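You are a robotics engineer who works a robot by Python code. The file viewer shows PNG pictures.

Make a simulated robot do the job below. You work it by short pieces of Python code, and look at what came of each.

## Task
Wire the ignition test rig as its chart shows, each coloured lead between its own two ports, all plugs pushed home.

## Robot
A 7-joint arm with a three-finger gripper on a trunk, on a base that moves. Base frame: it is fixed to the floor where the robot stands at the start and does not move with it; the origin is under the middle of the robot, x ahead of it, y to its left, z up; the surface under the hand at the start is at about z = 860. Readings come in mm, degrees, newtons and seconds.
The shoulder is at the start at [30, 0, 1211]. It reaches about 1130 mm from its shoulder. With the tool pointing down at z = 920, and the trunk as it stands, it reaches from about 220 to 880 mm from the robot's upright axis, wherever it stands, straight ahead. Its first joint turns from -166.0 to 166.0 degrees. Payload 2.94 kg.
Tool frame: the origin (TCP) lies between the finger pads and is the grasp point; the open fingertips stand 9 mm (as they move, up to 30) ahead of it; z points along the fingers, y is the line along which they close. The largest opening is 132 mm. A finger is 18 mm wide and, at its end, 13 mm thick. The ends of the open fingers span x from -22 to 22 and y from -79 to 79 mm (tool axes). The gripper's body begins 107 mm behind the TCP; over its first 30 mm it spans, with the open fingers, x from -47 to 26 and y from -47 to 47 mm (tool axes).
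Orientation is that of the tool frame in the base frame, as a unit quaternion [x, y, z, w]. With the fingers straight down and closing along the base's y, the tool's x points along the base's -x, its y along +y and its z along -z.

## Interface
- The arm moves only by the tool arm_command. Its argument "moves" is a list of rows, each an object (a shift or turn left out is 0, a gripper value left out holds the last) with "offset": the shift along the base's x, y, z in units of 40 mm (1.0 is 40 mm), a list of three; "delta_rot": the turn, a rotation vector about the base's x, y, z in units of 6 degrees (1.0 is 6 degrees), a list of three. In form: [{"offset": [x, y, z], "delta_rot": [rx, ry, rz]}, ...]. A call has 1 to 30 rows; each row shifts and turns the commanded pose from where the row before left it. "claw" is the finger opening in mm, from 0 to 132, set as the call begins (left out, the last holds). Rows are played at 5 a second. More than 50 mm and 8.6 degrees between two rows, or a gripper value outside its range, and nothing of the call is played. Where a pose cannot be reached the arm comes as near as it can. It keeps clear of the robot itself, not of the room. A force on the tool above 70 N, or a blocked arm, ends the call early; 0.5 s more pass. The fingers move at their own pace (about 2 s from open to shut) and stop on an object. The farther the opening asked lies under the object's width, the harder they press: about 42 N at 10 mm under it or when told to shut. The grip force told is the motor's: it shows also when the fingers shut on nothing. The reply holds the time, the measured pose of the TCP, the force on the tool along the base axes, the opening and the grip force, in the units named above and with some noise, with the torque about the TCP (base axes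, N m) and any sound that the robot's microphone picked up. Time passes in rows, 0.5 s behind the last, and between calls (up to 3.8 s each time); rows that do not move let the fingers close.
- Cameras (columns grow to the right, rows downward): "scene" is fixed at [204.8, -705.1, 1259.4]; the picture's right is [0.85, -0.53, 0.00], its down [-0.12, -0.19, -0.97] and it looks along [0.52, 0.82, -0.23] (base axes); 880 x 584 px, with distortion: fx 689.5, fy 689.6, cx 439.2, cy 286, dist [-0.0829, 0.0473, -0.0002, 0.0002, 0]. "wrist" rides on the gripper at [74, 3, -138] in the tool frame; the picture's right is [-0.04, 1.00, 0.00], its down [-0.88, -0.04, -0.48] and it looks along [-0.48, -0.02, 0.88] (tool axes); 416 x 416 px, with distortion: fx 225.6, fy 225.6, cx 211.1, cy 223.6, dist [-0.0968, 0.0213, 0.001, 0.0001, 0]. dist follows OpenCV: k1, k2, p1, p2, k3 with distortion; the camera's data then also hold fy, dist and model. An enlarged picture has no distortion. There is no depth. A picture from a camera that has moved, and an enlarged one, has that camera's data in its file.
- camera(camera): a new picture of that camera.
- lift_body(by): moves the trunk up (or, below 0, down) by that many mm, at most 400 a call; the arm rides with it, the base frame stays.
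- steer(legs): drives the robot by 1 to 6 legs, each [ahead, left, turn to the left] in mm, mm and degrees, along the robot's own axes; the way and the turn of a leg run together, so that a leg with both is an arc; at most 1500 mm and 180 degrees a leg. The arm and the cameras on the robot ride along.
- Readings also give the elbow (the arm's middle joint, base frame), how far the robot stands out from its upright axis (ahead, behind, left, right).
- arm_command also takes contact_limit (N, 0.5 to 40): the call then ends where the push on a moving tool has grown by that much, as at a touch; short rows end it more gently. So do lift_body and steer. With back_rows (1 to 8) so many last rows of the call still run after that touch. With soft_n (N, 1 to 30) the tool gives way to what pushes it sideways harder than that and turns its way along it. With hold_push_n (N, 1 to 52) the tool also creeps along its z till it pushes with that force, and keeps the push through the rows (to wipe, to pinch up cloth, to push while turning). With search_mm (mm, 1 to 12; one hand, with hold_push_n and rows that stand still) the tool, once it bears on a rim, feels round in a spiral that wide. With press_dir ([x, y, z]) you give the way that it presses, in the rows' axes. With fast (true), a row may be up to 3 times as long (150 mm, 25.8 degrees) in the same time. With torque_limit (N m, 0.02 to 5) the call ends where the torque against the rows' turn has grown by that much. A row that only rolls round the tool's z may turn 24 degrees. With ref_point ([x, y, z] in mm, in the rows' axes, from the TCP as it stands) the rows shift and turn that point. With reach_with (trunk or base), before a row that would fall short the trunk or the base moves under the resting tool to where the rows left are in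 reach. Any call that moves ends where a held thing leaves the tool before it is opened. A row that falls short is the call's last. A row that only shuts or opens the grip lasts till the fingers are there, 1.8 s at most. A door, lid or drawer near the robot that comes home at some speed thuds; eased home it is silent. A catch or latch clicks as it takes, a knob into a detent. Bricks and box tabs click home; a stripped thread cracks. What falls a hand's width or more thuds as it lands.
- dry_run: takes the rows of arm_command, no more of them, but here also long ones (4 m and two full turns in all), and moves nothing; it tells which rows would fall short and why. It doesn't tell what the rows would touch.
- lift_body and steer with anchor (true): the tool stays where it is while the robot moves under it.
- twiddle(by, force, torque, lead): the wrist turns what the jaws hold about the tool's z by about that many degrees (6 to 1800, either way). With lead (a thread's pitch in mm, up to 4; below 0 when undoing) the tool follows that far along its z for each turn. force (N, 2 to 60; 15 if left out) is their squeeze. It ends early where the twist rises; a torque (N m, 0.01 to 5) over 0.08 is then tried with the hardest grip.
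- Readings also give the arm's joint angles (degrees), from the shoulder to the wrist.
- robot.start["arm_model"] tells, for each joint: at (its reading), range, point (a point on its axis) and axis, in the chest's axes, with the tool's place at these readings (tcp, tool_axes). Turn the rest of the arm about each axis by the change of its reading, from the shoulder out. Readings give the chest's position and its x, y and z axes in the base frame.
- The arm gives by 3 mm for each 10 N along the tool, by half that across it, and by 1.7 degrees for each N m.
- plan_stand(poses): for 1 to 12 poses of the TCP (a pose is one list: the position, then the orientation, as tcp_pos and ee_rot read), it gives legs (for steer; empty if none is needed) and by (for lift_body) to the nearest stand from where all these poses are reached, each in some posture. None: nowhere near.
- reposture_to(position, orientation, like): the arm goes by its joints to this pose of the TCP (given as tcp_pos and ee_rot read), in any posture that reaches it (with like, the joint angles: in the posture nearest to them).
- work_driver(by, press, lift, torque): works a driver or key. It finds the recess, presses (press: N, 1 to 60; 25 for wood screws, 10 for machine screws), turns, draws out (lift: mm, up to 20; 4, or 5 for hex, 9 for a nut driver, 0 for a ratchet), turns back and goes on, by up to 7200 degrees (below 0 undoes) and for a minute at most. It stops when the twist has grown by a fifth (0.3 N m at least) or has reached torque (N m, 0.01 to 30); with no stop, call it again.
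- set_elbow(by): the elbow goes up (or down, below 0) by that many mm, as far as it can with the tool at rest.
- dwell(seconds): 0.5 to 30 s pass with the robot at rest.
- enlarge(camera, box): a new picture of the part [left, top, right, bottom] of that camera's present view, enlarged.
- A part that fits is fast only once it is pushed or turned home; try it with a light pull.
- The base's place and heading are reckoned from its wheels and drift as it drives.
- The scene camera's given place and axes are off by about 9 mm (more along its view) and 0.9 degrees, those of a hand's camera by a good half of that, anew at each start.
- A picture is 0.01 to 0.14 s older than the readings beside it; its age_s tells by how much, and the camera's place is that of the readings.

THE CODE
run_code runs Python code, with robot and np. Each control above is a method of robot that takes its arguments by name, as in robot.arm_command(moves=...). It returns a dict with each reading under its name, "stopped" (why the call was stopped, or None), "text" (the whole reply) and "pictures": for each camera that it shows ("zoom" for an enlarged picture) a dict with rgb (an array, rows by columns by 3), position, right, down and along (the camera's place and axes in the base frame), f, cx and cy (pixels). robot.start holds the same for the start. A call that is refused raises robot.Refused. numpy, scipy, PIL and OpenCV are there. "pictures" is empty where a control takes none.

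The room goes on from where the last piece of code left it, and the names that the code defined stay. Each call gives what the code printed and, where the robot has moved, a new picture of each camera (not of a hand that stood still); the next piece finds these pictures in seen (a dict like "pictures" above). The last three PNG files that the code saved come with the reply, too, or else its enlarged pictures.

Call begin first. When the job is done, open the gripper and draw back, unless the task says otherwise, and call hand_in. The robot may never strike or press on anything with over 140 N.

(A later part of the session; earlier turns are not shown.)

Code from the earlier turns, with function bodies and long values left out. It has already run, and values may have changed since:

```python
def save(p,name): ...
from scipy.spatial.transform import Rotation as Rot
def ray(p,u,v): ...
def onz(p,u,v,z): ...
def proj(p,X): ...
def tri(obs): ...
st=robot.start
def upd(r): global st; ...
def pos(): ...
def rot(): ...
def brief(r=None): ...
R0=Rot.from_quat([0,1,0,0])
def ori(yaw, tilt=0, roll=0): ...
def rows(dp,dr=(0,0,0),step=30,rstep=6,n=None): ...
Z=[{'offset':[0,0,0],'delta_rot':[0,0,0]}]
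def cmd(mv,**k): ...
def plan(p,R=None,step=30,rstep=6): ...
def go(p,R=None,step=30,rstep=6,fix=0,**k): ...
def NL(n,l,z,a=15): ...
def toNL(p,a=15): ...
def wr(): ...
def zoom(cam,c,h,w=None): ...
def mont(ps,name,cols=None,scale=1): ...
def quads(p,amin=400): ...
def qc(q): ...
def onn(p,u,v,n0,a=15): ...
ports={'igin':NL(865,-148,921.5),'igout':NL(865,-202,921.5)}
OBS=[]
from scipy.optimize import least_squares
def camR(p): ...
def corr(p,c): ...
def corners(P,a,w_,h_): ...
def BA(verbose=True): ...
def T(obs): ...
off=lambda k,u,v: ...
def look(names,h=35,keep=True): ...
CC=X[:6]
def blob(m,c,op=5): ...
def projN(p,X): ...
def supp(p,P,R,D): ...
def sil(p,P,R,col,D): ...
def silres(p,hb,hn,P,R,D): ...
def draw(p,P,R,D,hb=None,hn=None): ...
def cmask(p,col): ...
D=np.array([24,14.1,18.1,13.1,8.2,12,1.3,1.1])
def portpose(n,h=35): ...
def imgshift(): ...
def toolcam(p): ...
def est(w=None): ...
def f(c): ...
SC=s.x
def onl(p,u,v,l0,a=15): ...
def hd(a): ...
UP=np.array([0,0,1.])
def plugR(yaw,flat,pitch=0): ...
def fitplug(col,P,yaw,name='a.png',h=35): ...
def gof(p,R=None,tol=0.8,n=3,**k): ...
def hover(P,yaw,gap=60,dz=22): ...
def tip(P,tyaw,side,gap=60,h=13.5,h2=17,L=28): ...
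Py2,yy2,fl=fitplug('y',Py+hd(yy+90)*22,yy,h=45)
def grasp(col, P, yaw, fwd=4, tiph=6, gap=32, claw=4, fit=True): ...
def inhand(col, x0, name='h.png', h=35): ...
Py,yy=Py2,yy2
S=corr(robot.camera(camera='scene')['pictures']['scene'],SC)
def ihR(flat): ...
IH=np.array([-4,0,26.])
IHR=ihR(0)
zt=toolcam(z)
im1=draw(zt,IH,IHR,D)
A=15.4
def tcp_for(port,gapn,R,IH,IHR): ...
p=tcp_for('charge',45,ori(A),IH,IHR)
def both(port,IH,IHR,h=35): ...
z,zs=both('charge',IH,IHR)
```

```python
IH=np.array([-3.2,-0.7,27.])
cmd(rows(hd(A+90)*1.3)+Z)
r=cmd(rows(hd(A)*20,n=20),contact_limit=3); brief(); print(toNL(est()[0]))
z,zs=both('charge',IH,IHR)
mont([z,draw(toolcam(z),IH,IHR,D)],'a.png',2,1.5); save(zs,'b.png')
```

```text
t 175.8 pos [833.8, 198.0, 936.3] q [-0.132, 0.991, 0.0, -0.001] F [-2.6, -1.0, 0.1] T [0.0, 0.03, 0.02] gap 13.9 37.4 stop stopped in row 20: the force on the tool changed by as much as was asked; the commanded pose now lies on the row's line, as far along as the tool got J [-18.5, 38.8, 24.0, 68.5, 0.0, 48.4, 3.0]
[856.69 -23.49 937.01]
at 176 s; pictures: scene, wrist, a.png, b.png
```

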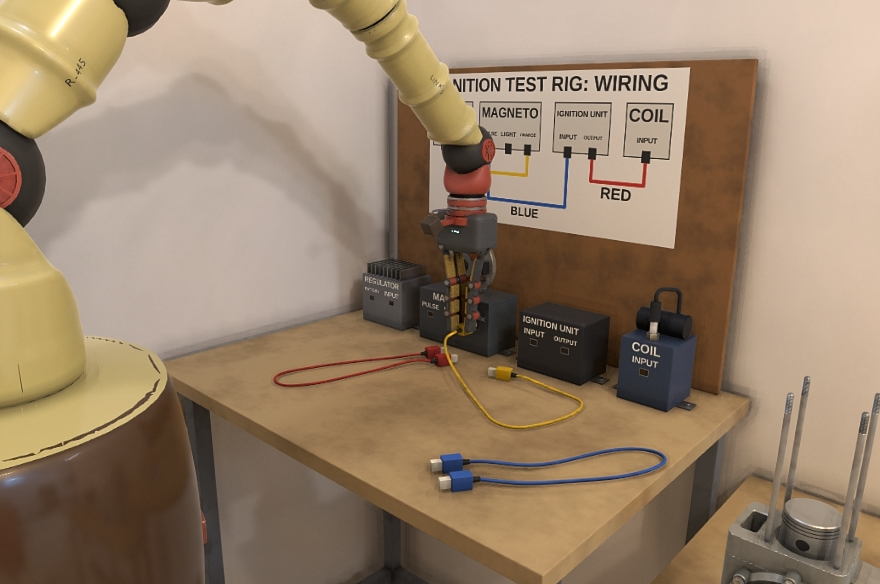

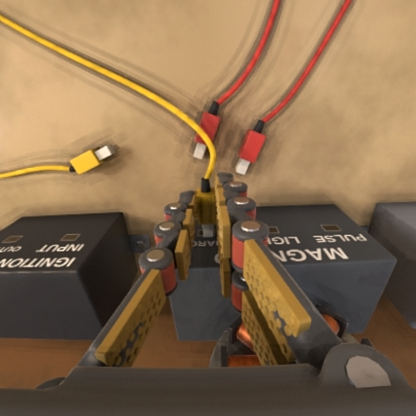

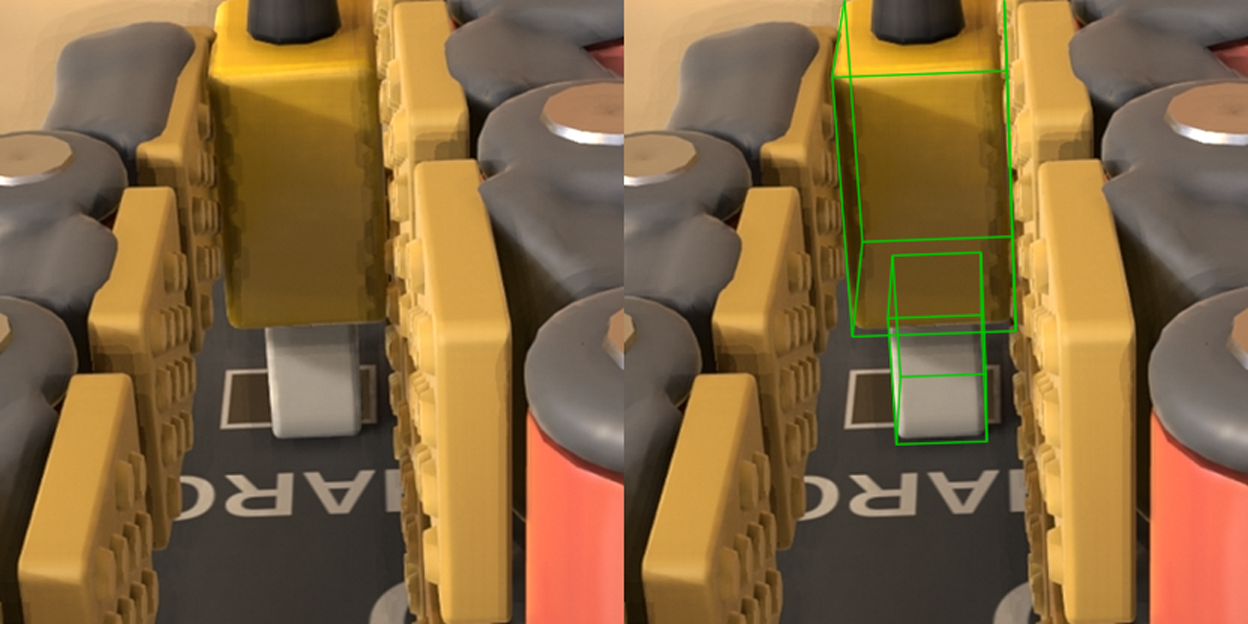

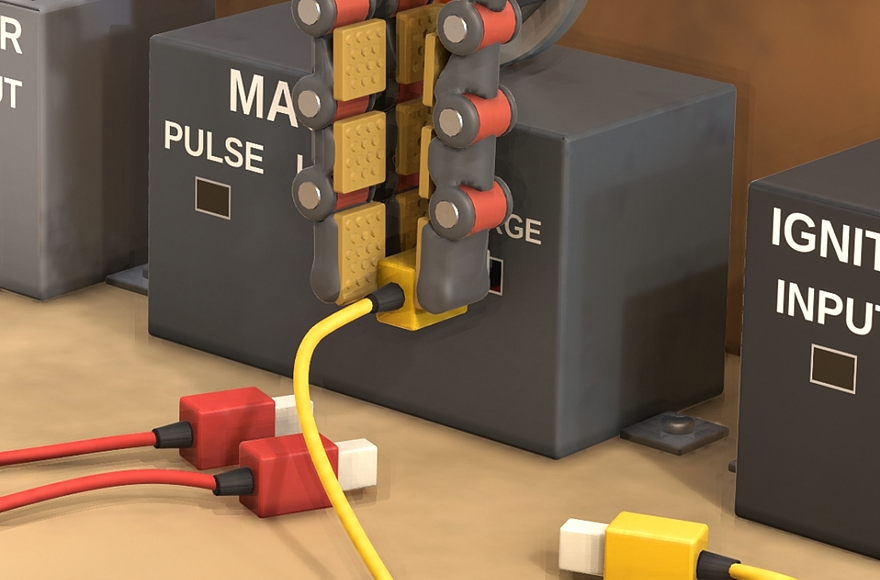

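```python
cmd(rows(-hd(A)*2)+rows(-hd(A+90)*1.5)+Z*2); print(toNL(est()[0]))
z0,zs=both('charge',IH,IHR)
r=cmd(Z*10,hold_push_n=8,search_mm=2.5,press_dir=hd(A).tolist()); print(r['text']); print(toNL(est()[0]))
z,zs=both('charge',IH,IHR)
cmd(rows(-hd(A)*12,n=4)+Z*2); brief()
mont([z0,z],'a.png',2,1.5)
```

```text
[854.53 -24.55 937.33]
time_s: 182.5
tcp_pos: [833.0, 201.5, 933.8]
ee_rot: [-0.133, 0.991, -0.011, -0.003]
force: [-6.4, -0.1, -1.6]
mean force: [-6.95, -2.69, 0.27]
torque: [0.0, 0.22, 0.01]
finger_gap: 13.9
finger_force: 36.9
joint angles: [-19.0, 39.6, 23.9, 67.9, -1.5, 48.8, 4.4]
elbow: [508.1, 93.5, 1448.9]
joints allow a turn about the tool's z of: [160.0, -170.0]
the tool went since the first touch: [-1.0, 3.7, -4.1]
trunk travel left (down, up): [-277.0, 263.0]
robot x, y, heading: [138.4, -21.9, -0.5]
stands out: [758.0, 292.0, 288.0, 270.0]
chest position: [143.7, -17.2, 1211.0]
chest axes: [[1.0, -0.0053, -0.0049], [0.0053, 1.0, -0.0027], [0.0049, 0.0027, 1.0]]
[856.8  -21.54 933.8 ]
t 183.8 pos [825.2, 197.8, 934.3] q [-0.134, 0.991, -0.011, 0.002] F [0.2, 0.9, -0.3] T [0.0, 0.0, 0.02] gap 13.9 37.3 stop None J [-19.1, 37.6, 24.9, 70.0, -1.7, 47.1, 4.6]
at 184 s; pictures: scene, wrist, a.png
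```

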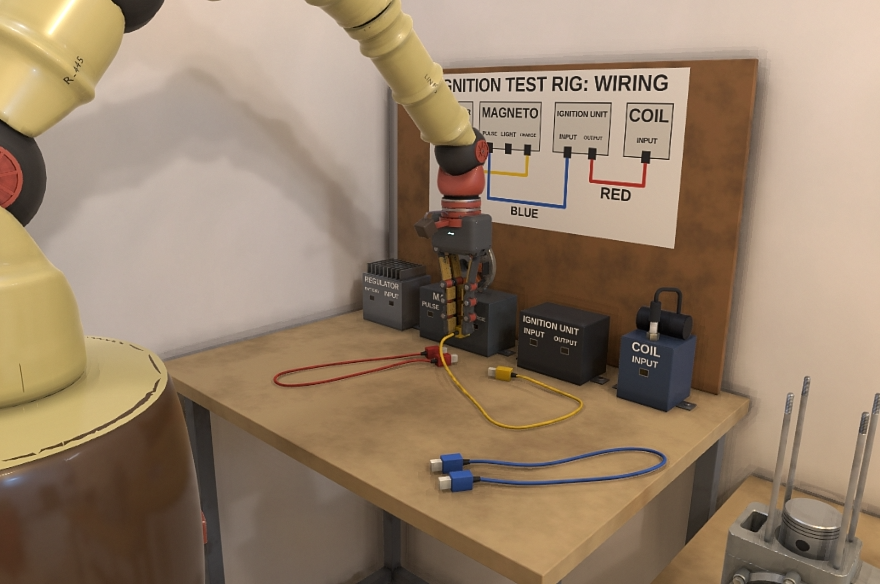

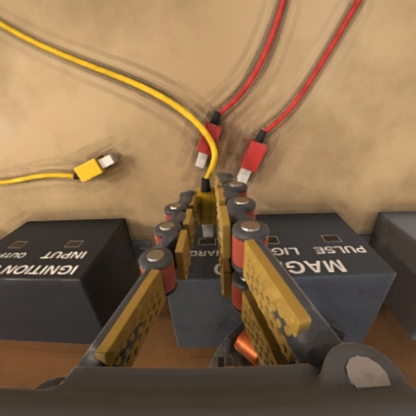

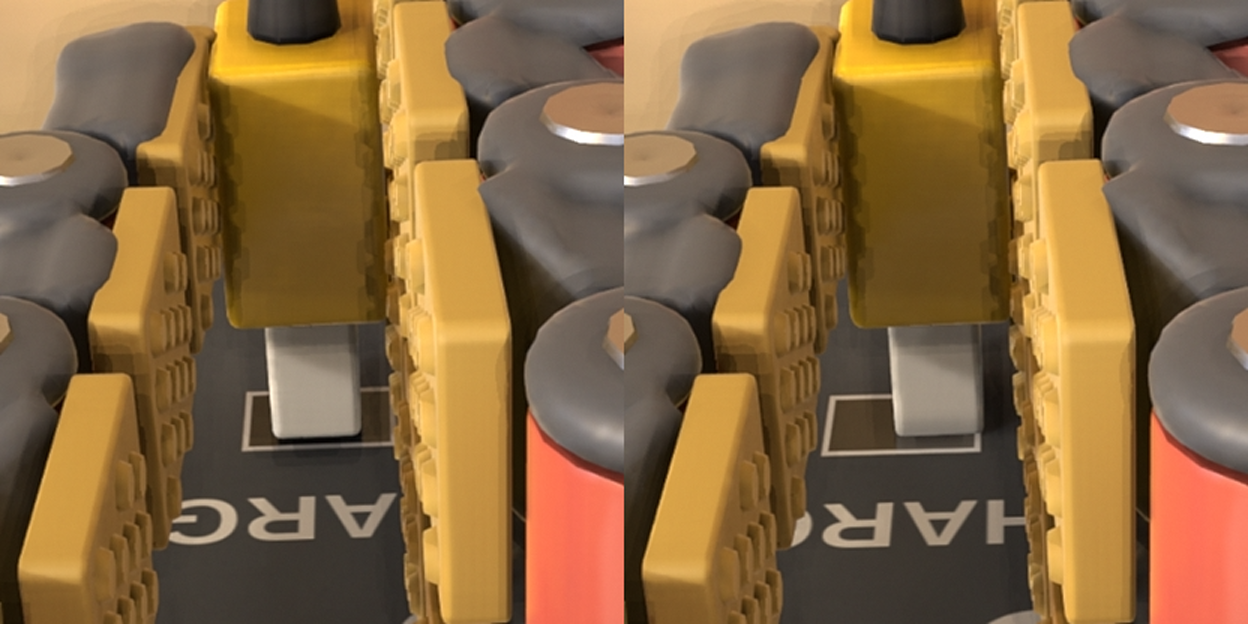

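```python
def putdown(P,yaw,IH,gap=30,zc=869):
    R=ori(yaw); p=np.array([P[0],P[1],zc])-R.apply(IH)
    gof(p+UP*10,R,step=15,rstep=5)
    cmd(rows(-UP*12,n=12),contact_limit=2.5); brief()
    cmd(Z*5,claw=gap)
    cmd(rows(UP*24,n=4)+Z*2)
go(pos()-hd(A)*40+UP*10,ori(A))
Pn=NL(745,-85,869)
putdown(Pn,A,IH)
hover(Pn,A,dz=28)
Py,yy,fl=fitplug('y',Pn,A)
```

```text
t 189.5 pos [737.2, 111.0, 895.5] q [-0.135, 0.991, -0.002, 0.0] F [-0.5, -1.1, 1.0] T [-0.01, 0.0, 0.03] gap 13.9 37.2 stop None J [-13.4, 26.5, 33.7, 86.0, -0.2, 33.4, -2.3]
  edge [741.77 111.76 867.74  19.52] cost 3.18
  flat [745.86 112.37 859.21  19.38] cost 15.79
at 195 s; pictures: scene, wrist, a.png
```

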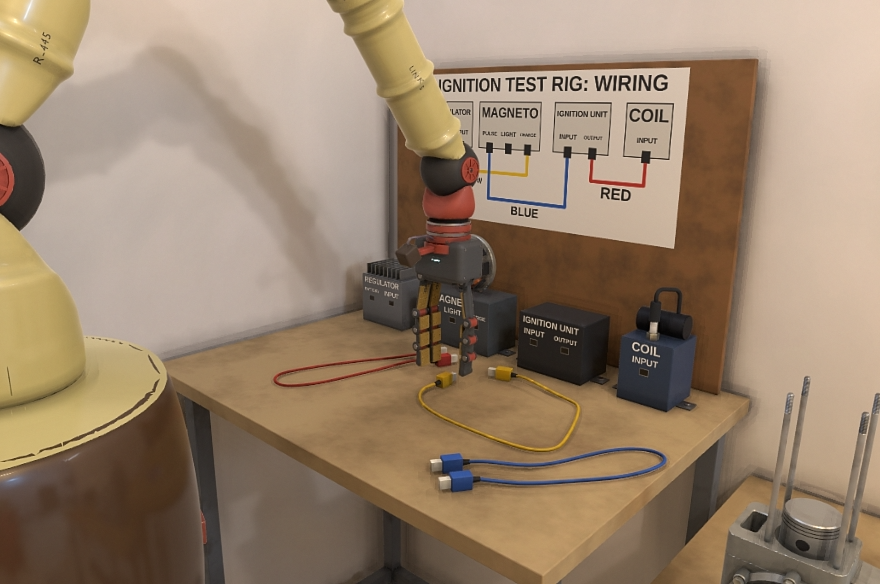

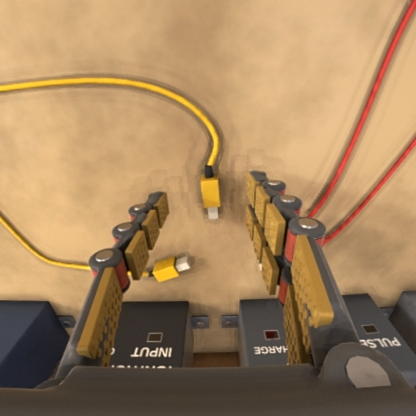

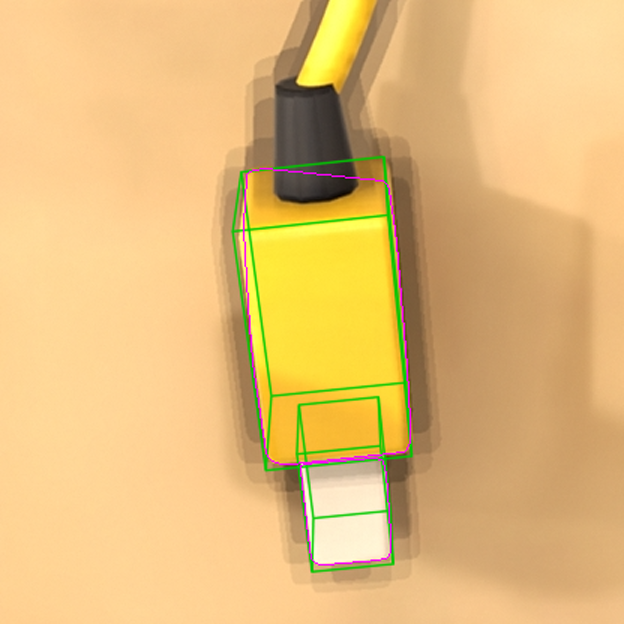

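```python
u=-hd(yy+90)
p=np.array([Py[0],Py[1],889.5+12.5])+u*(30-11)
gof(p+UP*10,ori(yy)); go(p,contact_limit=4); gof(p,ori(yy)); brief()
zs=[]
for du,dz in [(9,1),(6,2),(6,0.5),(5,0)]:
    cmd(rows(u*du+UP*dz,n=5)+Z,contact_limit=5); print(toNL(est()[0]),st['force'],st['stopped'])
    zs.append(zoom('wrist',(240,195),40))
mont(zs,'a.png',2,1.3)
```

```text
t 198.0 pos [748.7, 95.0, 901.9] q [-0.171, 0.985, -0.001, -0.001] F [-0.4, -0.1, -1.0] T [0.0, 0.0, 0.02] gap 60.0 0.1 stop None J [-11.5, 26.9, 33.1, 85.0, -0.2, 34.8, -8.5]
[ 747.21 -110.95  903.52] [-0.3, 0.0, -0.1] None
[ 748.55 -117.16  905.37] [0.1, 0.2, 0.2] None
[ 747.99 -123.86  905.24] [-1.0, 0.7, 1.0] None
[ 748.13 -126.15  906.88] [-1.3, 1.9, 2.4] None
at 204 s; pictures: scene, wrist, a.png
```

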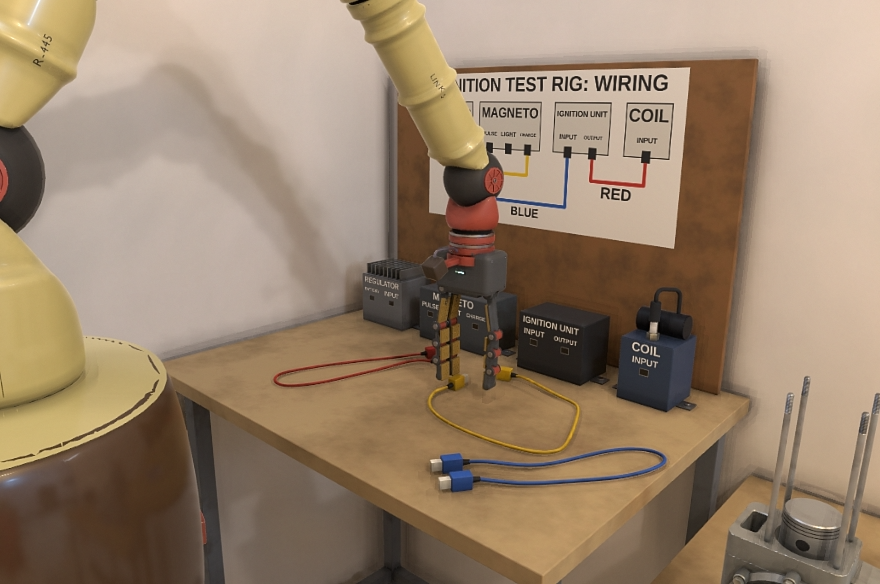

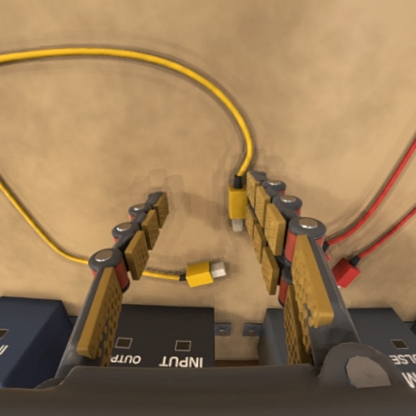

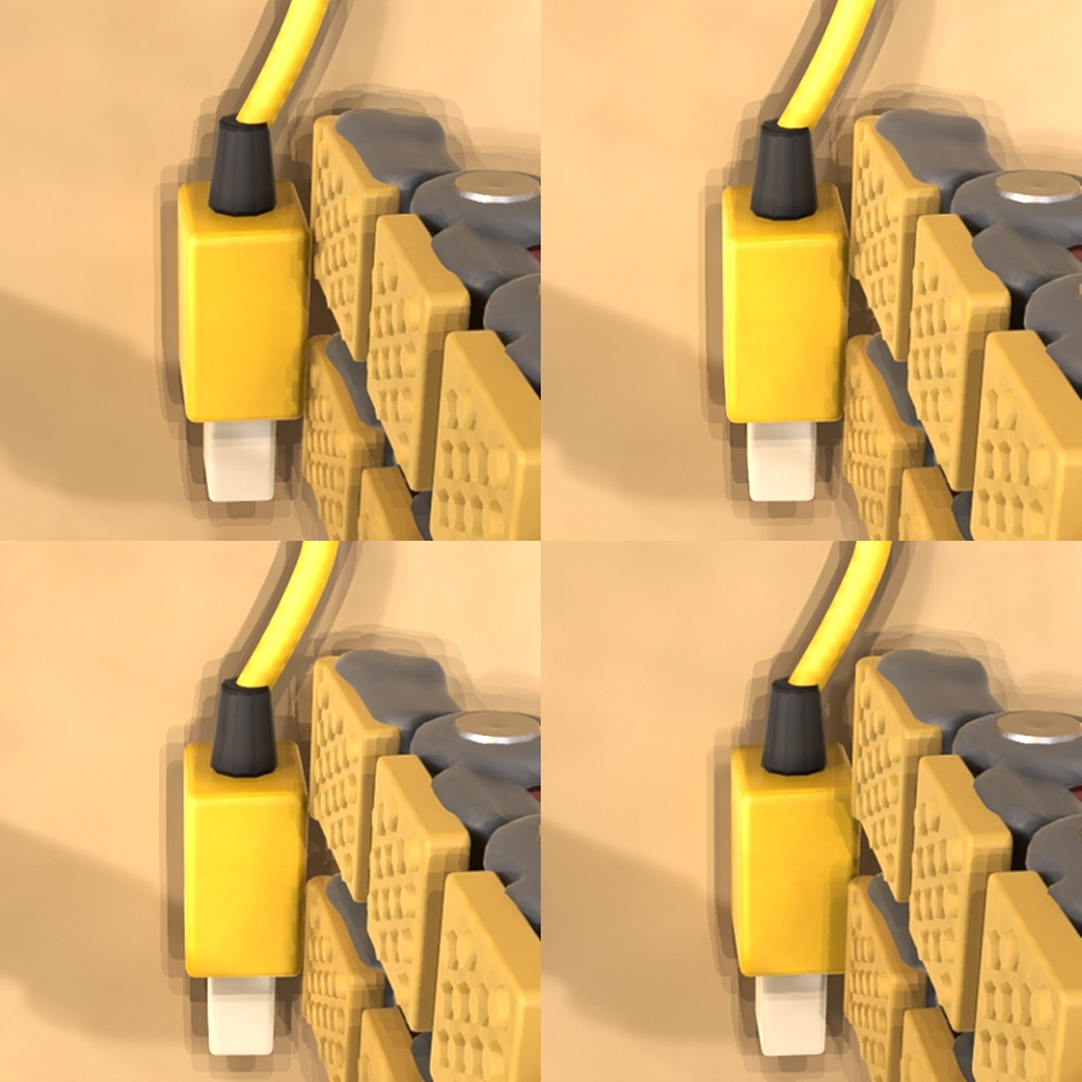

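```python
cmd(rows(UP*30,n=5)+Z)
def hor(gam=20,side=1,lean=2):
    # grasp made with ori(yaw,gam), then rolled about the plug's axis; side=1: hand on the right
    return Rot.from_euler('z',A,degrees=True)*Rot.from_euler('x',side*(90-lean),degrees=True)*ori(0,gam)
print(hor().as_matrix())
go(NL(700,-150,1010),ori(A),claw=100)
for n in ['regin','pulse','charge','igin','igout','coil']:
    R=hor(); p=ports[n]-hd(A)*12-R.apply([-6,0,28])
    print(n,robot.dry_run(moves=[{'offset':((p-pos())/40).tolist(),'delta_rot':(np.degrees((R*rot().inv()).as_rotvec())/6).tolist()}])['text'])
go(NL(680,-400,1080),ori(A-60)); cmd(Z*2); E1=wr()
go(NL(780,-400,1080),ori(A-90)); cmd(Z*2); E2=wr(); brief()
mont([E1,E2],'a.png',2,1.5)
```

```text
[[-1.   -0.01  0.08]
 [ 0.08  0.03  1.  ]
 [-0.01  1.   -0.03]]
regin every row is in reach
pulse every row is in reach
charge every row is in reach
igin every row is in reach
igout every row is in reach
coil would fall short: row 1 (row 1: the arm is stretched; short by 5.0 mm and 1.0 degrees; the last pose is in reach with the trunk moved by -50.0 mm; with reach_with the robot looks for a place from which the rows are in reach)
t 213.5 pos [855.7, -180.8, 1082.9] q [0.607, 0.795, -0.003, 0.0] F [0.0, 0.8, -0.2] T [0.01, -0.01, 0.01] gap 100.0 0.1 stop None J [12.8, 31.8, 18.8, 67.5, -0.1, 61.8, 61.6]
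at 213 s; pictures: scene, wrist, a.png
```

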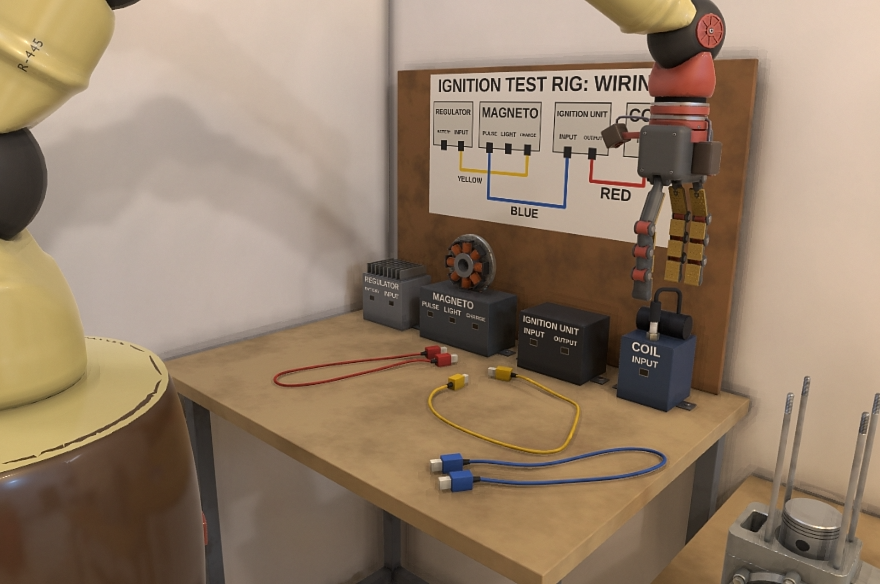

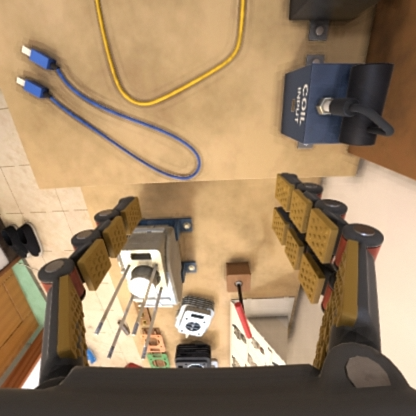

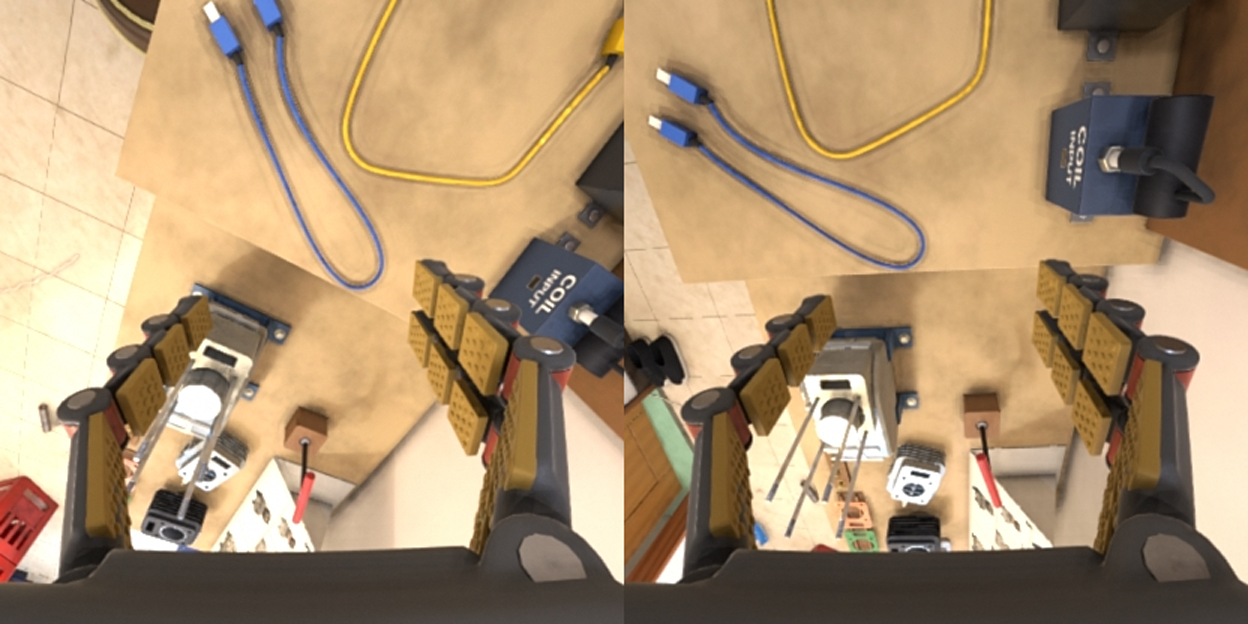

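```python
Sc=corr(robot.camera(camera='scene')['pictures']['scene'],SC); e1=corr(E1,CC); e2=corr(E2,CC)
for a in [(97,332),(109,357),(135,333),(144,357)]:
    out=[(tri([(e2,*a),(Sc,*b)]),b) for b in [(807,378),(790,394),(864,413),(877,395)]]
    (X,e),b=min(out,key=lambda o:o[0][1][0]); print(a,b,toNL(X),e)
print('tool top',[ (toNL(X),e) for X,e in [tri([(e2,249,337),(e1,198,347)])]])
print('tool handle base',[ (toNL(X),e) for X,e in [tri([(e2,239,303),(e1,207,317)])]])
print('block',[ (toNL(X),e) for X,e in [tri([(e2,238,284),(e1,203,294)])]])
for uv in [(151,366),(541,571),(750,402),(391,311)]: print(toNL(onz(Sc,*uv,860)))
print('blue',toNL(onz(e2,40,59,869)),toNL(onz(e2,36,89,869)))
```

```text
(97, 332) (790, 394) [ 620.82 -589.3  1031.5 ] [0.02 0.02]
(109, 357) (864, 413) [ 620.76 -647.69 1032.23] [0.64 0.64]
(135, 333) (807, 378) [ 673.92 -589.65 1031.49] [0.13 0.13]
(144, 357) (877, 395) [ 674.31 -647.54 1031.42] [0.23 0.23]
tool top [(array([ 850.87, -781.49,  910.49]), array([0.87, 0.87]))]
tool handle base [(array([ 827.74, -691.91,  895.39]), array([1.82, 1.82]))]
block [(array([ 836.16, -735.78,  792.23]), array([0.66, 0.66]))]
[463.77 299.99 860.  ]
[ 472.95 -442.15  860.  ]
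[1009.95 -448.53  860.  ]
[965.43 265.71 860.  ]
blue [ 556.82 -257.01  869.  ] [ 537.92 -291.66  869.  ]
at 213 s; pictures: none, as the robot has not moved
```

```python
go(NL(760,-125,1060),ori(A)); brief()
go(NL(880,-125,1020),ori(A),claw=100); cmd(Z*2); brief(); T1=wr(); TZ1=zoom('wrist',proj(corr(T1,CC),NL(920,-125,954)),70)
go(NL(850,-125,1020),ori(A))
for t in (20,35,50,65):
    go(NL(850,-125,1020),ori(A,t),rstep=4); brief()
cmd(Z*2); T2=wr(); TZ2=zoom('wrist',proj(corr(T2,CC),NL(920,-125,954)),70)
mont([TZ1,TZ2],'a.png',2,1.5)
```

```text
t 217.9 pos [767.3, 72.0, 1062.0] q [-0.133, 0.991, 0.004, -0.003] F [-0.4, 0.3, -0.1] T [-0.01, 0.01, 0.01] gap 100.0 0.0 stop None J [-8.8, 17.6, 26.1, 84.8, 0.6, 51.4, -7.2]
t 220.1 pos [881.7, 107.4, 1016.7] q [-0.134, 0.991, 0.0, 0.001] F [1.0, -0.2, 0.7] T [-0.01, 0.05, -0.02] gap 100.0 0.1 stop None J [-10.3, 37.2, 20.4, 64.7, 0.1, 57.3, -5.3]
t 223.3 pos [855.3, 101.7, 1025.6] q [-0.133, 0.976, 0.024, 0.171] F [0.5, 0.5, -0.4] T [0.01, 0.01, -0.02] gap 100.0 0.1 stop None J [-9.5, 19.2, 30.9, 83.4, 5.1, 26.5, -10.5]
t 224.8 pos [851.9, 97.6, 1020.1] q [-0.128, 0.945, 0.04, 0.299] F [0.1, 0.0, -0.5] T [-0.01, -0.01, 0.01] gap 100.0 0.1 stop None J [-8.6, 5.8, 50.3, 82.6, 34.0, 7.4, -39.6]
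t 227.7 pos [854.3, 100.0, 1020.0] q [-0.123, 0.898, 0.056, 0.419] F [0.0, -0.4, 0.3] T [-0.02, 0.02, -0.03] gap 100.0 0.1 stop None J [-7.9, -17.3, 96.7, 54.2, 120.5, 7.0, -125.8]
t 228.9 pos [852.4, 98.4, 1019.6] q [-0.114, 0.835, 0.072, 0.533] F [0.3, 0.0, 0.4] T [0.03, -0.02, 0.02] gap 100.0 0.0 stop None J [-7.1, -14.5, 96.4, 61.6, 163.8, 29.6, -169.5]
at 229 s; pictures: scene, wrist, a.png
```

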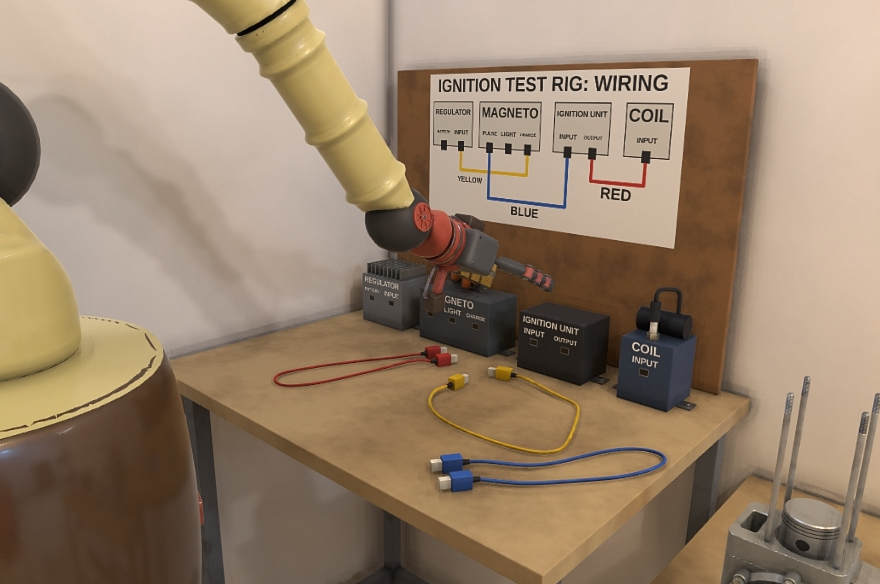

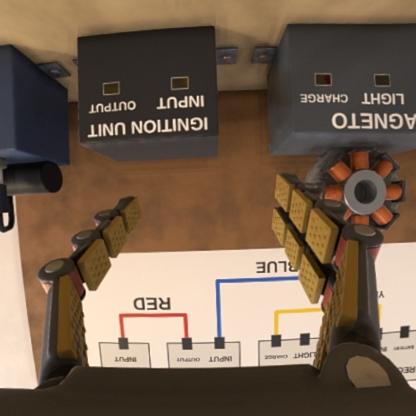

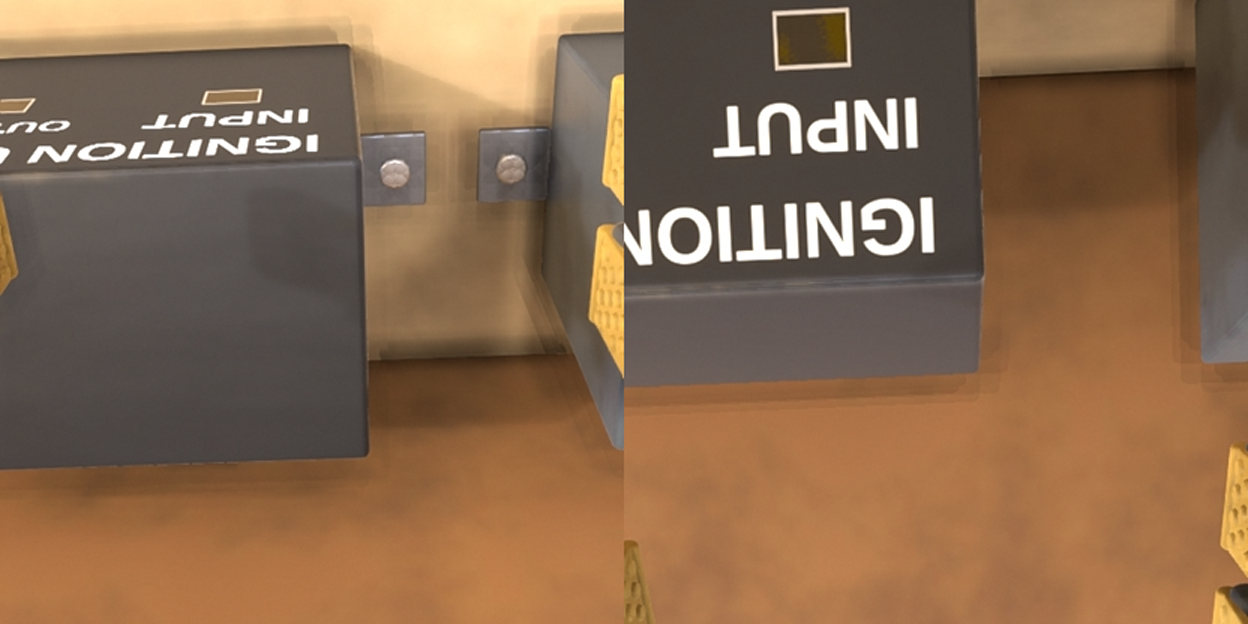

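```python
for a,b in [((361,158),(983-624,275)),((368,456),(979-624,372))]:
    X,e=T([(TZ1,a[0]/1.5,a[1]/1.5),(TZ2,b[0]/1.5,b[1]/1.5)]); print(X,toNL(X,A),e)
print({n:toNL(p,A) for n,p in ports.items()})
AM=robot.start['arm_model']
def fk(J,chest=None,axes=None):
    chest=np.array(st['chest position'] if chest is None else chest); Ax=np.array(st['chest axes'] if axes is None else axes).T
    Rm=Rot.identity(); t=np.zeros(3); pts=[]
    for i in range(7):
        p=Rm.apply(AM['point'][i])+t; a=Rm.apply(AM['axis'][i]); pts.append(p)
        r=Rot.from_rotvec(np.radians(J[i]-AM['at'][i])*a); Rm=r*Rm; t=r.apply(t-p)+p
    return chest+Ax@(Rm.apply(AM['tcp'])+t), Rot.from_matrix(Ax)*Rm*Rot.from_matrix(np.array(AM['tool_axes']).T), [chest+Ax@p for p in pts]
p,R,pts=fk(st['joint angles']); print(p-pos(),np.degrees((R*rot().inv()).as_rotvec()),st['chest position'],st['trunk travel left (down, up)'])
def ik(p,R,like):
    lo,hi=np.array(AM['range']).T
    def f(J):
        q,Q,_=fk(J); return np.r_[q-p,np.degrees((Q*R.inv()).as_rotvec())*5,(J-like)*0.02]
    s=least_squares(f,np.clip(like,lo+.1,hi-.1),bounds=(lo,hi)); return s.x,np.linalg.norm(s.fun[:6])
like=np.array([-8,20,40,85,0,-35,-8.])
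print(ik(NL(900,-125,975),ori(A,65),like))
for n in ['regin','pulse','charge','igin','igout','coil']:
    for sd in (1,-1):
        R=hor(65,sd); p=ports[n]-hd(A)*12-R.apply([0,0,22]); print(n,sd,ik(p,R,like+np.array([0,0,0,0,0,-30,sd*90])))
```

```text
[882.82 118.   954.71] [ 882.46 -120.68  954.71] [1.08 1.08]
[957.81 138.59 955.51] [ 960.23 -120.74  955.51] [0.9 0.9]
{'igin': array([ 882.91, -150.82,  910.44]), 'igout': array([ 883.2 , -208.64,  910.18]), 'coil': array([ 882.75, -340.25,  910.62]), 'charge': array([882.92, -32.31, 910.7 ]), 'light': array([882.83,  19.69, 910.85]), 'pulse': array([883.23,  72.13, 910.24]), 'regin': array([882.41, 172.8 , 910.63]), 'batt': array([882.06, 225.69, 910.53])}
[-3.13 -1.48  3.6 ] [ 0.01 -0.14  0.06] [141.7, -19.7, 1235.7] [-300.0, 240.0]
(array([ -8.16,  26.4 ,  46.6 ,  87.14,  -9.66, -45.38,   3.63]), np.float64(0.0033435649885536303))
regin 1 (array([-30.02,  46.45,  50.98,  76.11, -10.77, -82.83,  89.4 ]), np.float64(0.004111811083331342))
regin -1 (array([ -54.29,   57.35,   38.59,   65.41,   65.01,  -81.01, -105.01]), np.float64(0.011894010110507537))
pulse 1 (array([-17.55,  45.74,  51.71,  77.7 , -23.26, -84.72,  90.11]), np.float64(0.0048532058424316455))
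pulse -1 (array([-45.56,  51.64,  44.82,  71.19,  55.6 , -82.1 , -98.32]), np.float64(0.009879226067771375))
charge 1 (array([ -4.47,  46.68,  50.23,  77.52, -36.42, -84.69,  91.5 ]), np.float64(0.006571719606158316))
charge -1 (array([-34.65,  47.52,  49.65,  75.13,  44.25, -83.62, -93.53]), np.float64(0.008110537100767331))
igin 1 (array([  9.03,  50.13,  45.86,  74.63, -50.22, -83.14,  95.4 ]), np.float64(0.008908216164933914))
igin -1 (array([-20.35,  45.38,  52.44,  76.99,  29.75, -84.66, -90.73]), np.float64(0.006129942760509129))
igout 1 (array([ 14.76,  52.73,  42.85,  72.11, -56.23, -82.25,  98.41]), np.float64(0.01013793404654694))
igout -1 (array([-13.04,  45.31,  52.61,  76.94,  22.41, -84.41, -90.11]), np.float64(0.005225295337529706))
coil 1 (array([ 25.63,  60.75,  34.32,  63.72, -68.06, -80.88, 107.8 ]), np.float64(0.013542224308668006))
coil -1 (array([  2.96,  47.17,  50.33,  74.73,   6.38, -81.44, -89.01]), np.float64(0.004134545742716127))
at 229 s; pictures: none, as the robot has not moved
```

```python
def NL(n,l,z,a=15.4):
    a=np.radians(a); return np.array([n*np.cos(a)-l*np.sin(a),n*np.sin(a)+l*np.cos(a),z])
def toNL(p,a=15.4):
    a=np.radians(a); return np.array([p[0]*np.cos(a)+p[1]*np.sin(a),-p[0]*np.sin(a)+p[1]*np.cos(a),p[2]])
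def onn(p,u,v,n0,a=15.4):
    o,d=ray(p,u,v); nn=NL(1,0,0,a); return o+d*(n0-o@nn)/(d@nn)
def repost(p,R,like):
    J,e=ik(np.array(p),R,np.array(like,float)); 
    r=upd(robot.reposture_to(position=list(map(float,p)),orientation=R.as_quat().tolist(),like=J.tolist())); brief(); return r
LB=np.array([-8,26,46,87,-9,-45,4.]); LV=np.array([-8,30,25,75,0,50,-8.])
go(NL(790,-130,1070),claw=24); brief()
r=repost(NL(800,-130,1070),ori(A,65),LB); print(r['text'])
R=hor(65,1,2); go(NL(800,-50,1010),R,rstep=5); brief()
```

```text
t 230.7 pos [797.8, 85.8, 1069.4] q [-0.113, 0.835, 0.074, 0.533] F [-0.4, -0.3, 0.4] T [0.02, -0.03, -0.01] gap 38.9 1.6 stop None J [-6.2, -30.1, 95.2, 77.1, 161.4, 28.5, -167.4]
t 236.6 pos [806.1, 86.7, 1070.4] q [-0.114, 0.837, 0.072, 0.53] F [-0.2, 0.1, -0.2] T [-0.02, 0.01, 0.0] gap 24.2 0.0 stop None J [-6.3, -28.7, 94.6, 75.5, -18.8, -27.3, 12.8]
time_s: 236.6
tcp_pos: [806.1, 86.7, 1070.4]
ee_rot: [-0.114, 0.837, 0.072, 0.53]
force: [-0.2, 0.1, -0.2]
torque: [-0.02, 0.01, 0.0]
finger_gap: 24.2
finger_force: 0.0
joint angles: [-6.3, -28.7, 94.6, 75.5, -18.8, -27.3, 12.8]
elbow: [278.0, -9.3, 1484.7]
trunk travel left (down, up): [-300.0, 240.0]
robot x, y, heading: [138.4, -21.9, -0.5]
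stands out: [704.0, 292.0, 277.0, 270.0]
chest position: [141.3, -18.8, 1233.1]
chest axes: [[1.0, -0.0056, -0.0032], [0.0056, 1.0, -0.0013], [0.0032, 0.0013, 1.0]]
t 240.5 pos [784.5, 166.5, 1009.0] q [0.292, 0.65, 0.631, 0.305] F [-0.1, 0.7, -0.8] T [0.0, -0.01, -0.01] gap 24.2 0.0 stop None J [-2.1, 6.9, 87.0, 69.1, -39.5, -76.1, 99.0]
at 241 s; pictures: scene, wrist
```

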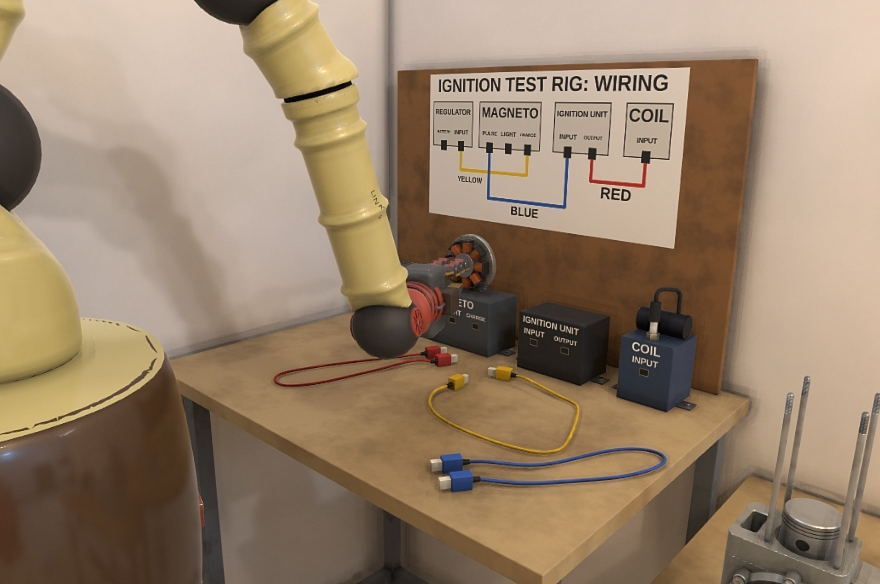

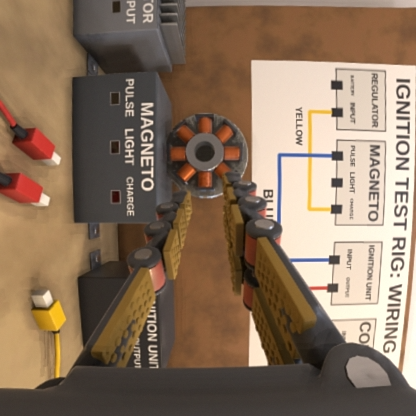

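```python
R=hor(65,1,2); p=ports['regin']-hd(A)*40-R.apply([0,0,22])
go(p+UP*70,R); brief()
gof(p+UP*25,R); brief()
r=cmd(rows(-UP*25,n=25)+Z*2,contact_limit=3); brief(); print(est()[0]-p)
pp,RR,pts=fk(st['joint angles']); print(toNL(pts[5]),pp-pos())
Sc=corr(robot.camera(camera='scene')['pictures']['scene'],SC)
save(zoom('scene',proj(Sc,pos()-R.apply([0,0,150])),70,105),'a.png')
look(['regin'],keep=True)
mont([OBS[-1][1]],'b.png',1,1.5)
```

```text
t 242.7 pos [749.4, 372.0, 981.9] q [0.291, 0.651, 0.631, 0.304] F [0.0, -0.5, -0.6] T [0.04, 0.04, 0.01] gap 24.2 0.0 stop None J [-30.6, 14.8, 85.0, 63.0, -10.5, -72.4, 91.3]
t 245.3 pos [749.3, 375.5, 936.3] q [0.29, 0.65, 0.633, 0.305] F [0.2, -0.4, 0.5] T [0.02, 0.01, 0.02] gap 24.2 0.1 stop None J [-30.9, 23.3, 84.7, 57.1, -10.1, -75.0, 90.9]
t 250.9 pos [750.3, 376.8, 911.7] q [0.289, 0.65, 0.634, 0.304] F [-0.1, 0.8, 0.2] T [0.01, -0.03, -0.02] gap 24.2 0.0 stop None J [-30.7, 28.0, 84.2, 54.0, -10.2, -76.1, 90.8]
[1.27 0.46 0.52]
[577.05  50.08 917.5 ] [-2.85 -1.96  3.73]
regin off px [ -8.02 -10.11] [882.41 174.37 909.4 ]
at 251 s; pictures: scene, wrist, a.png, b.png
```

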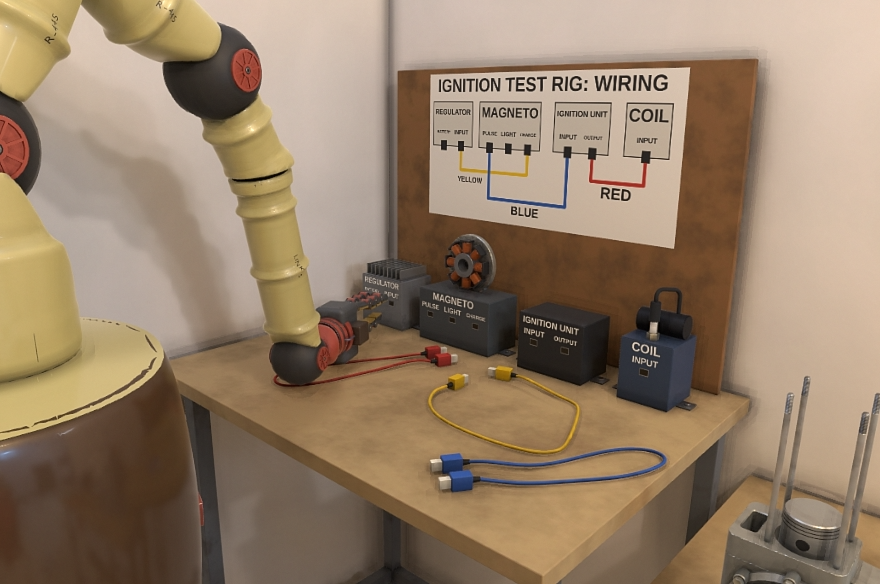

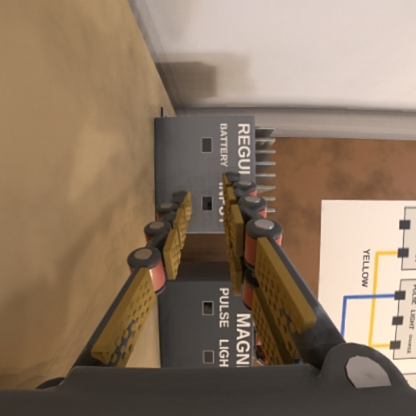

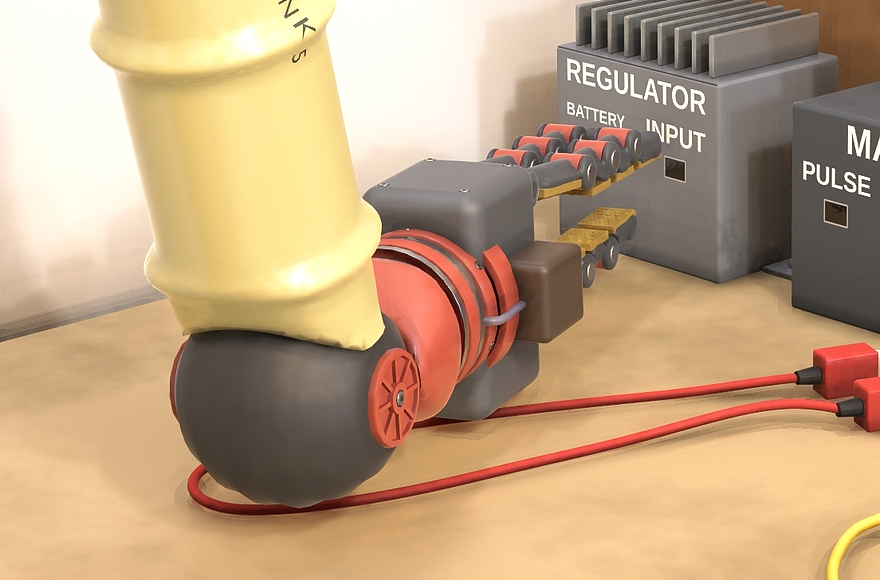

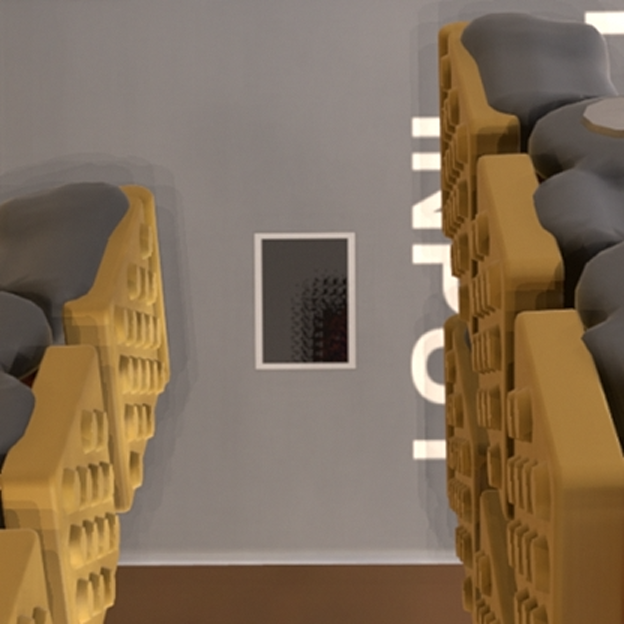

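```python
cmd(rows(-hd(A)*20+UP*20,n=2)+rows(UP*80,n=4))
go(NL(790,-60,1050),ori(A,75),rstep=6); brief()
repost(NL(745,-120,1020),ori(A),LV)
hover(NL(748,-128,869),A,dz=40)
Py,yy,fl=fitplug('y',NL(748,-128,869),A+4,h=45)
```

```text
t 256.1 pos [774.4, 151.8, 1052.2] q [-0.107, 0.787, 0.085, 0.602] F [0.0, 0.2, 0.5] T [-0.03, -0.02, -0.01] gap 24.2 0.1 stop None J [-16.1, -14.0, 83.1, 88.0, 0.0, -52.1, 0.4]
t 259.3 pos [750.5, 81.0, 1020.5] q [-0.136, 0.991, 0.0, 0.001] F [-0.5, 0.0, 1.0] T [0.03, 0.01, 0.0] gap 24.2 0.0 stop None J [-10.3, 9.7, 49.4, 72.9, 0.0, 47.6, -5.6]
  edge [751.4   96.01 868.33  18.45] cost 3.52
  flat [755.84  97.83 857.94  19.51] cost 14.56
at 261 s; pictures: scene, wrist, a.png
```

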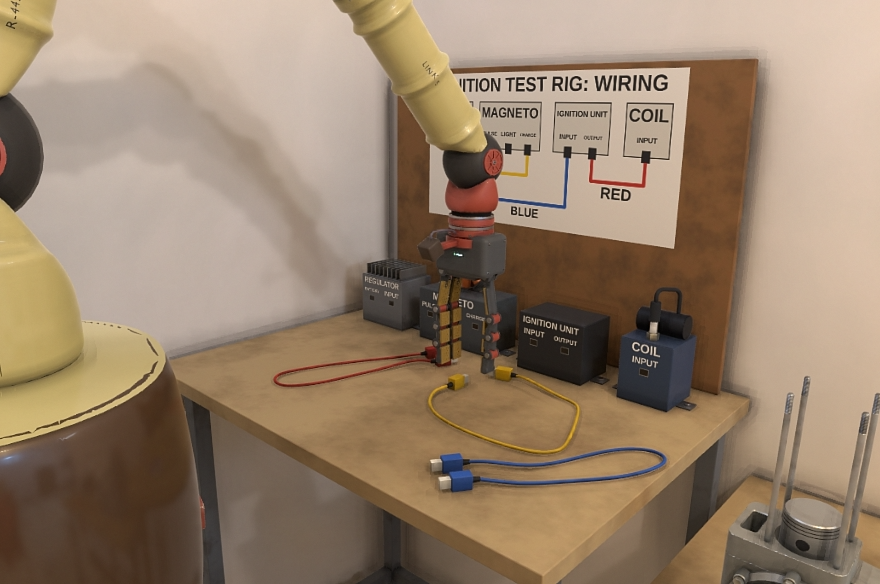

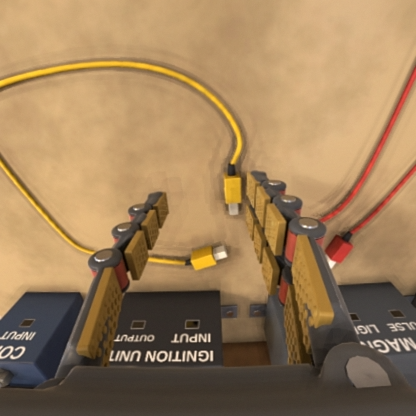

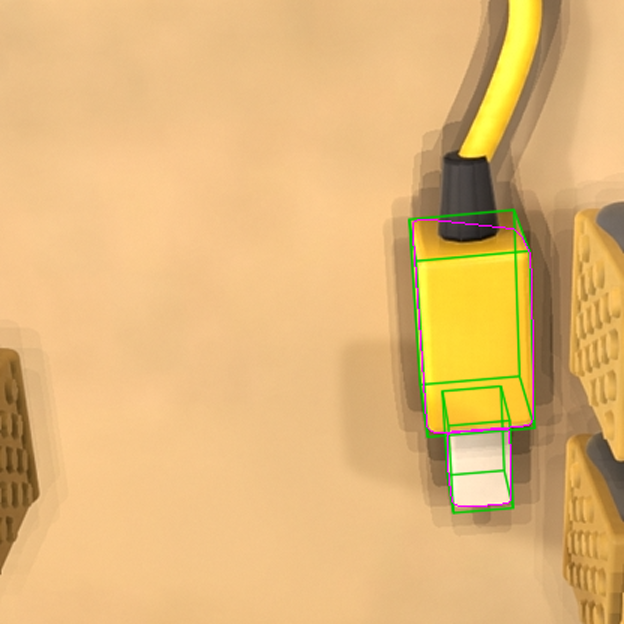

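```python
grasp('y',Py,yy,fwd=0,tiph=5)
cmd(rows(UP*20,n=3))
IH=np.array([0.5,-0.7,26])
putdown(NL(645,-80,869),90,IH)
YA=(NL(645,-80,869),90)
go(np.array([783,195,935]),ori(8),claw=50); cmd(Z*2)
hover([783,195],8,gap=50,dz=30)
Pr,yr,fl=fitplug('r',np.array([783,195,869.]),5)
```

```text
edge [751.87  97.39 867.22  18.84] cost 3.41
  flat [756.25  97.98 858.5   19.53] cost 15.90
t 268.1 pos [752.2, 97.9, 894.6] q [-0.163, 0.987, -0.002, -0.002] F [0.3, 0.5, -0.5] T [0.03, 0.03, 0.01] gap 31.3 0.0 stop None J [-11.8, 19.6, 52.6, 69.0, -0.2, 38.8, -7.0]
t 270.6 pos [751.9, 97.7, 894.9] q [-0.162, 0.987, -0.003, -0.003] F [0.0, -1.1, 0.5] T [-0.01, -0.04, -0.01] gap 14.1 33.8 stop None J [-11.8, 19.6, 52.6, 69.0, -0.3, 38.9, -6.9]
t 278.1 pos [642.4, 96.5, 894.8] q [-0.706, 0.708, 0.001, -0.001] F [-1.2, -0.1, 1.3] T [0.02, 0.06, -0.01] gap 14.1 33.8 stop stopped in row 12: the force on the tool changed by as much as was asked; the commanded pose now lies on the row's line, as far along as the tool got J [-14.0, 5.2, 58.8, 85.4, 0.3, 30.6, -76.4]
  edge [786.05 187.84 868.17  -7.38] cost 0.44
  flat [788.33 187.74 863.12  -7.47] cost 14.92
at 287 s; pictures: scene, wrist, g.png, a.png
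```

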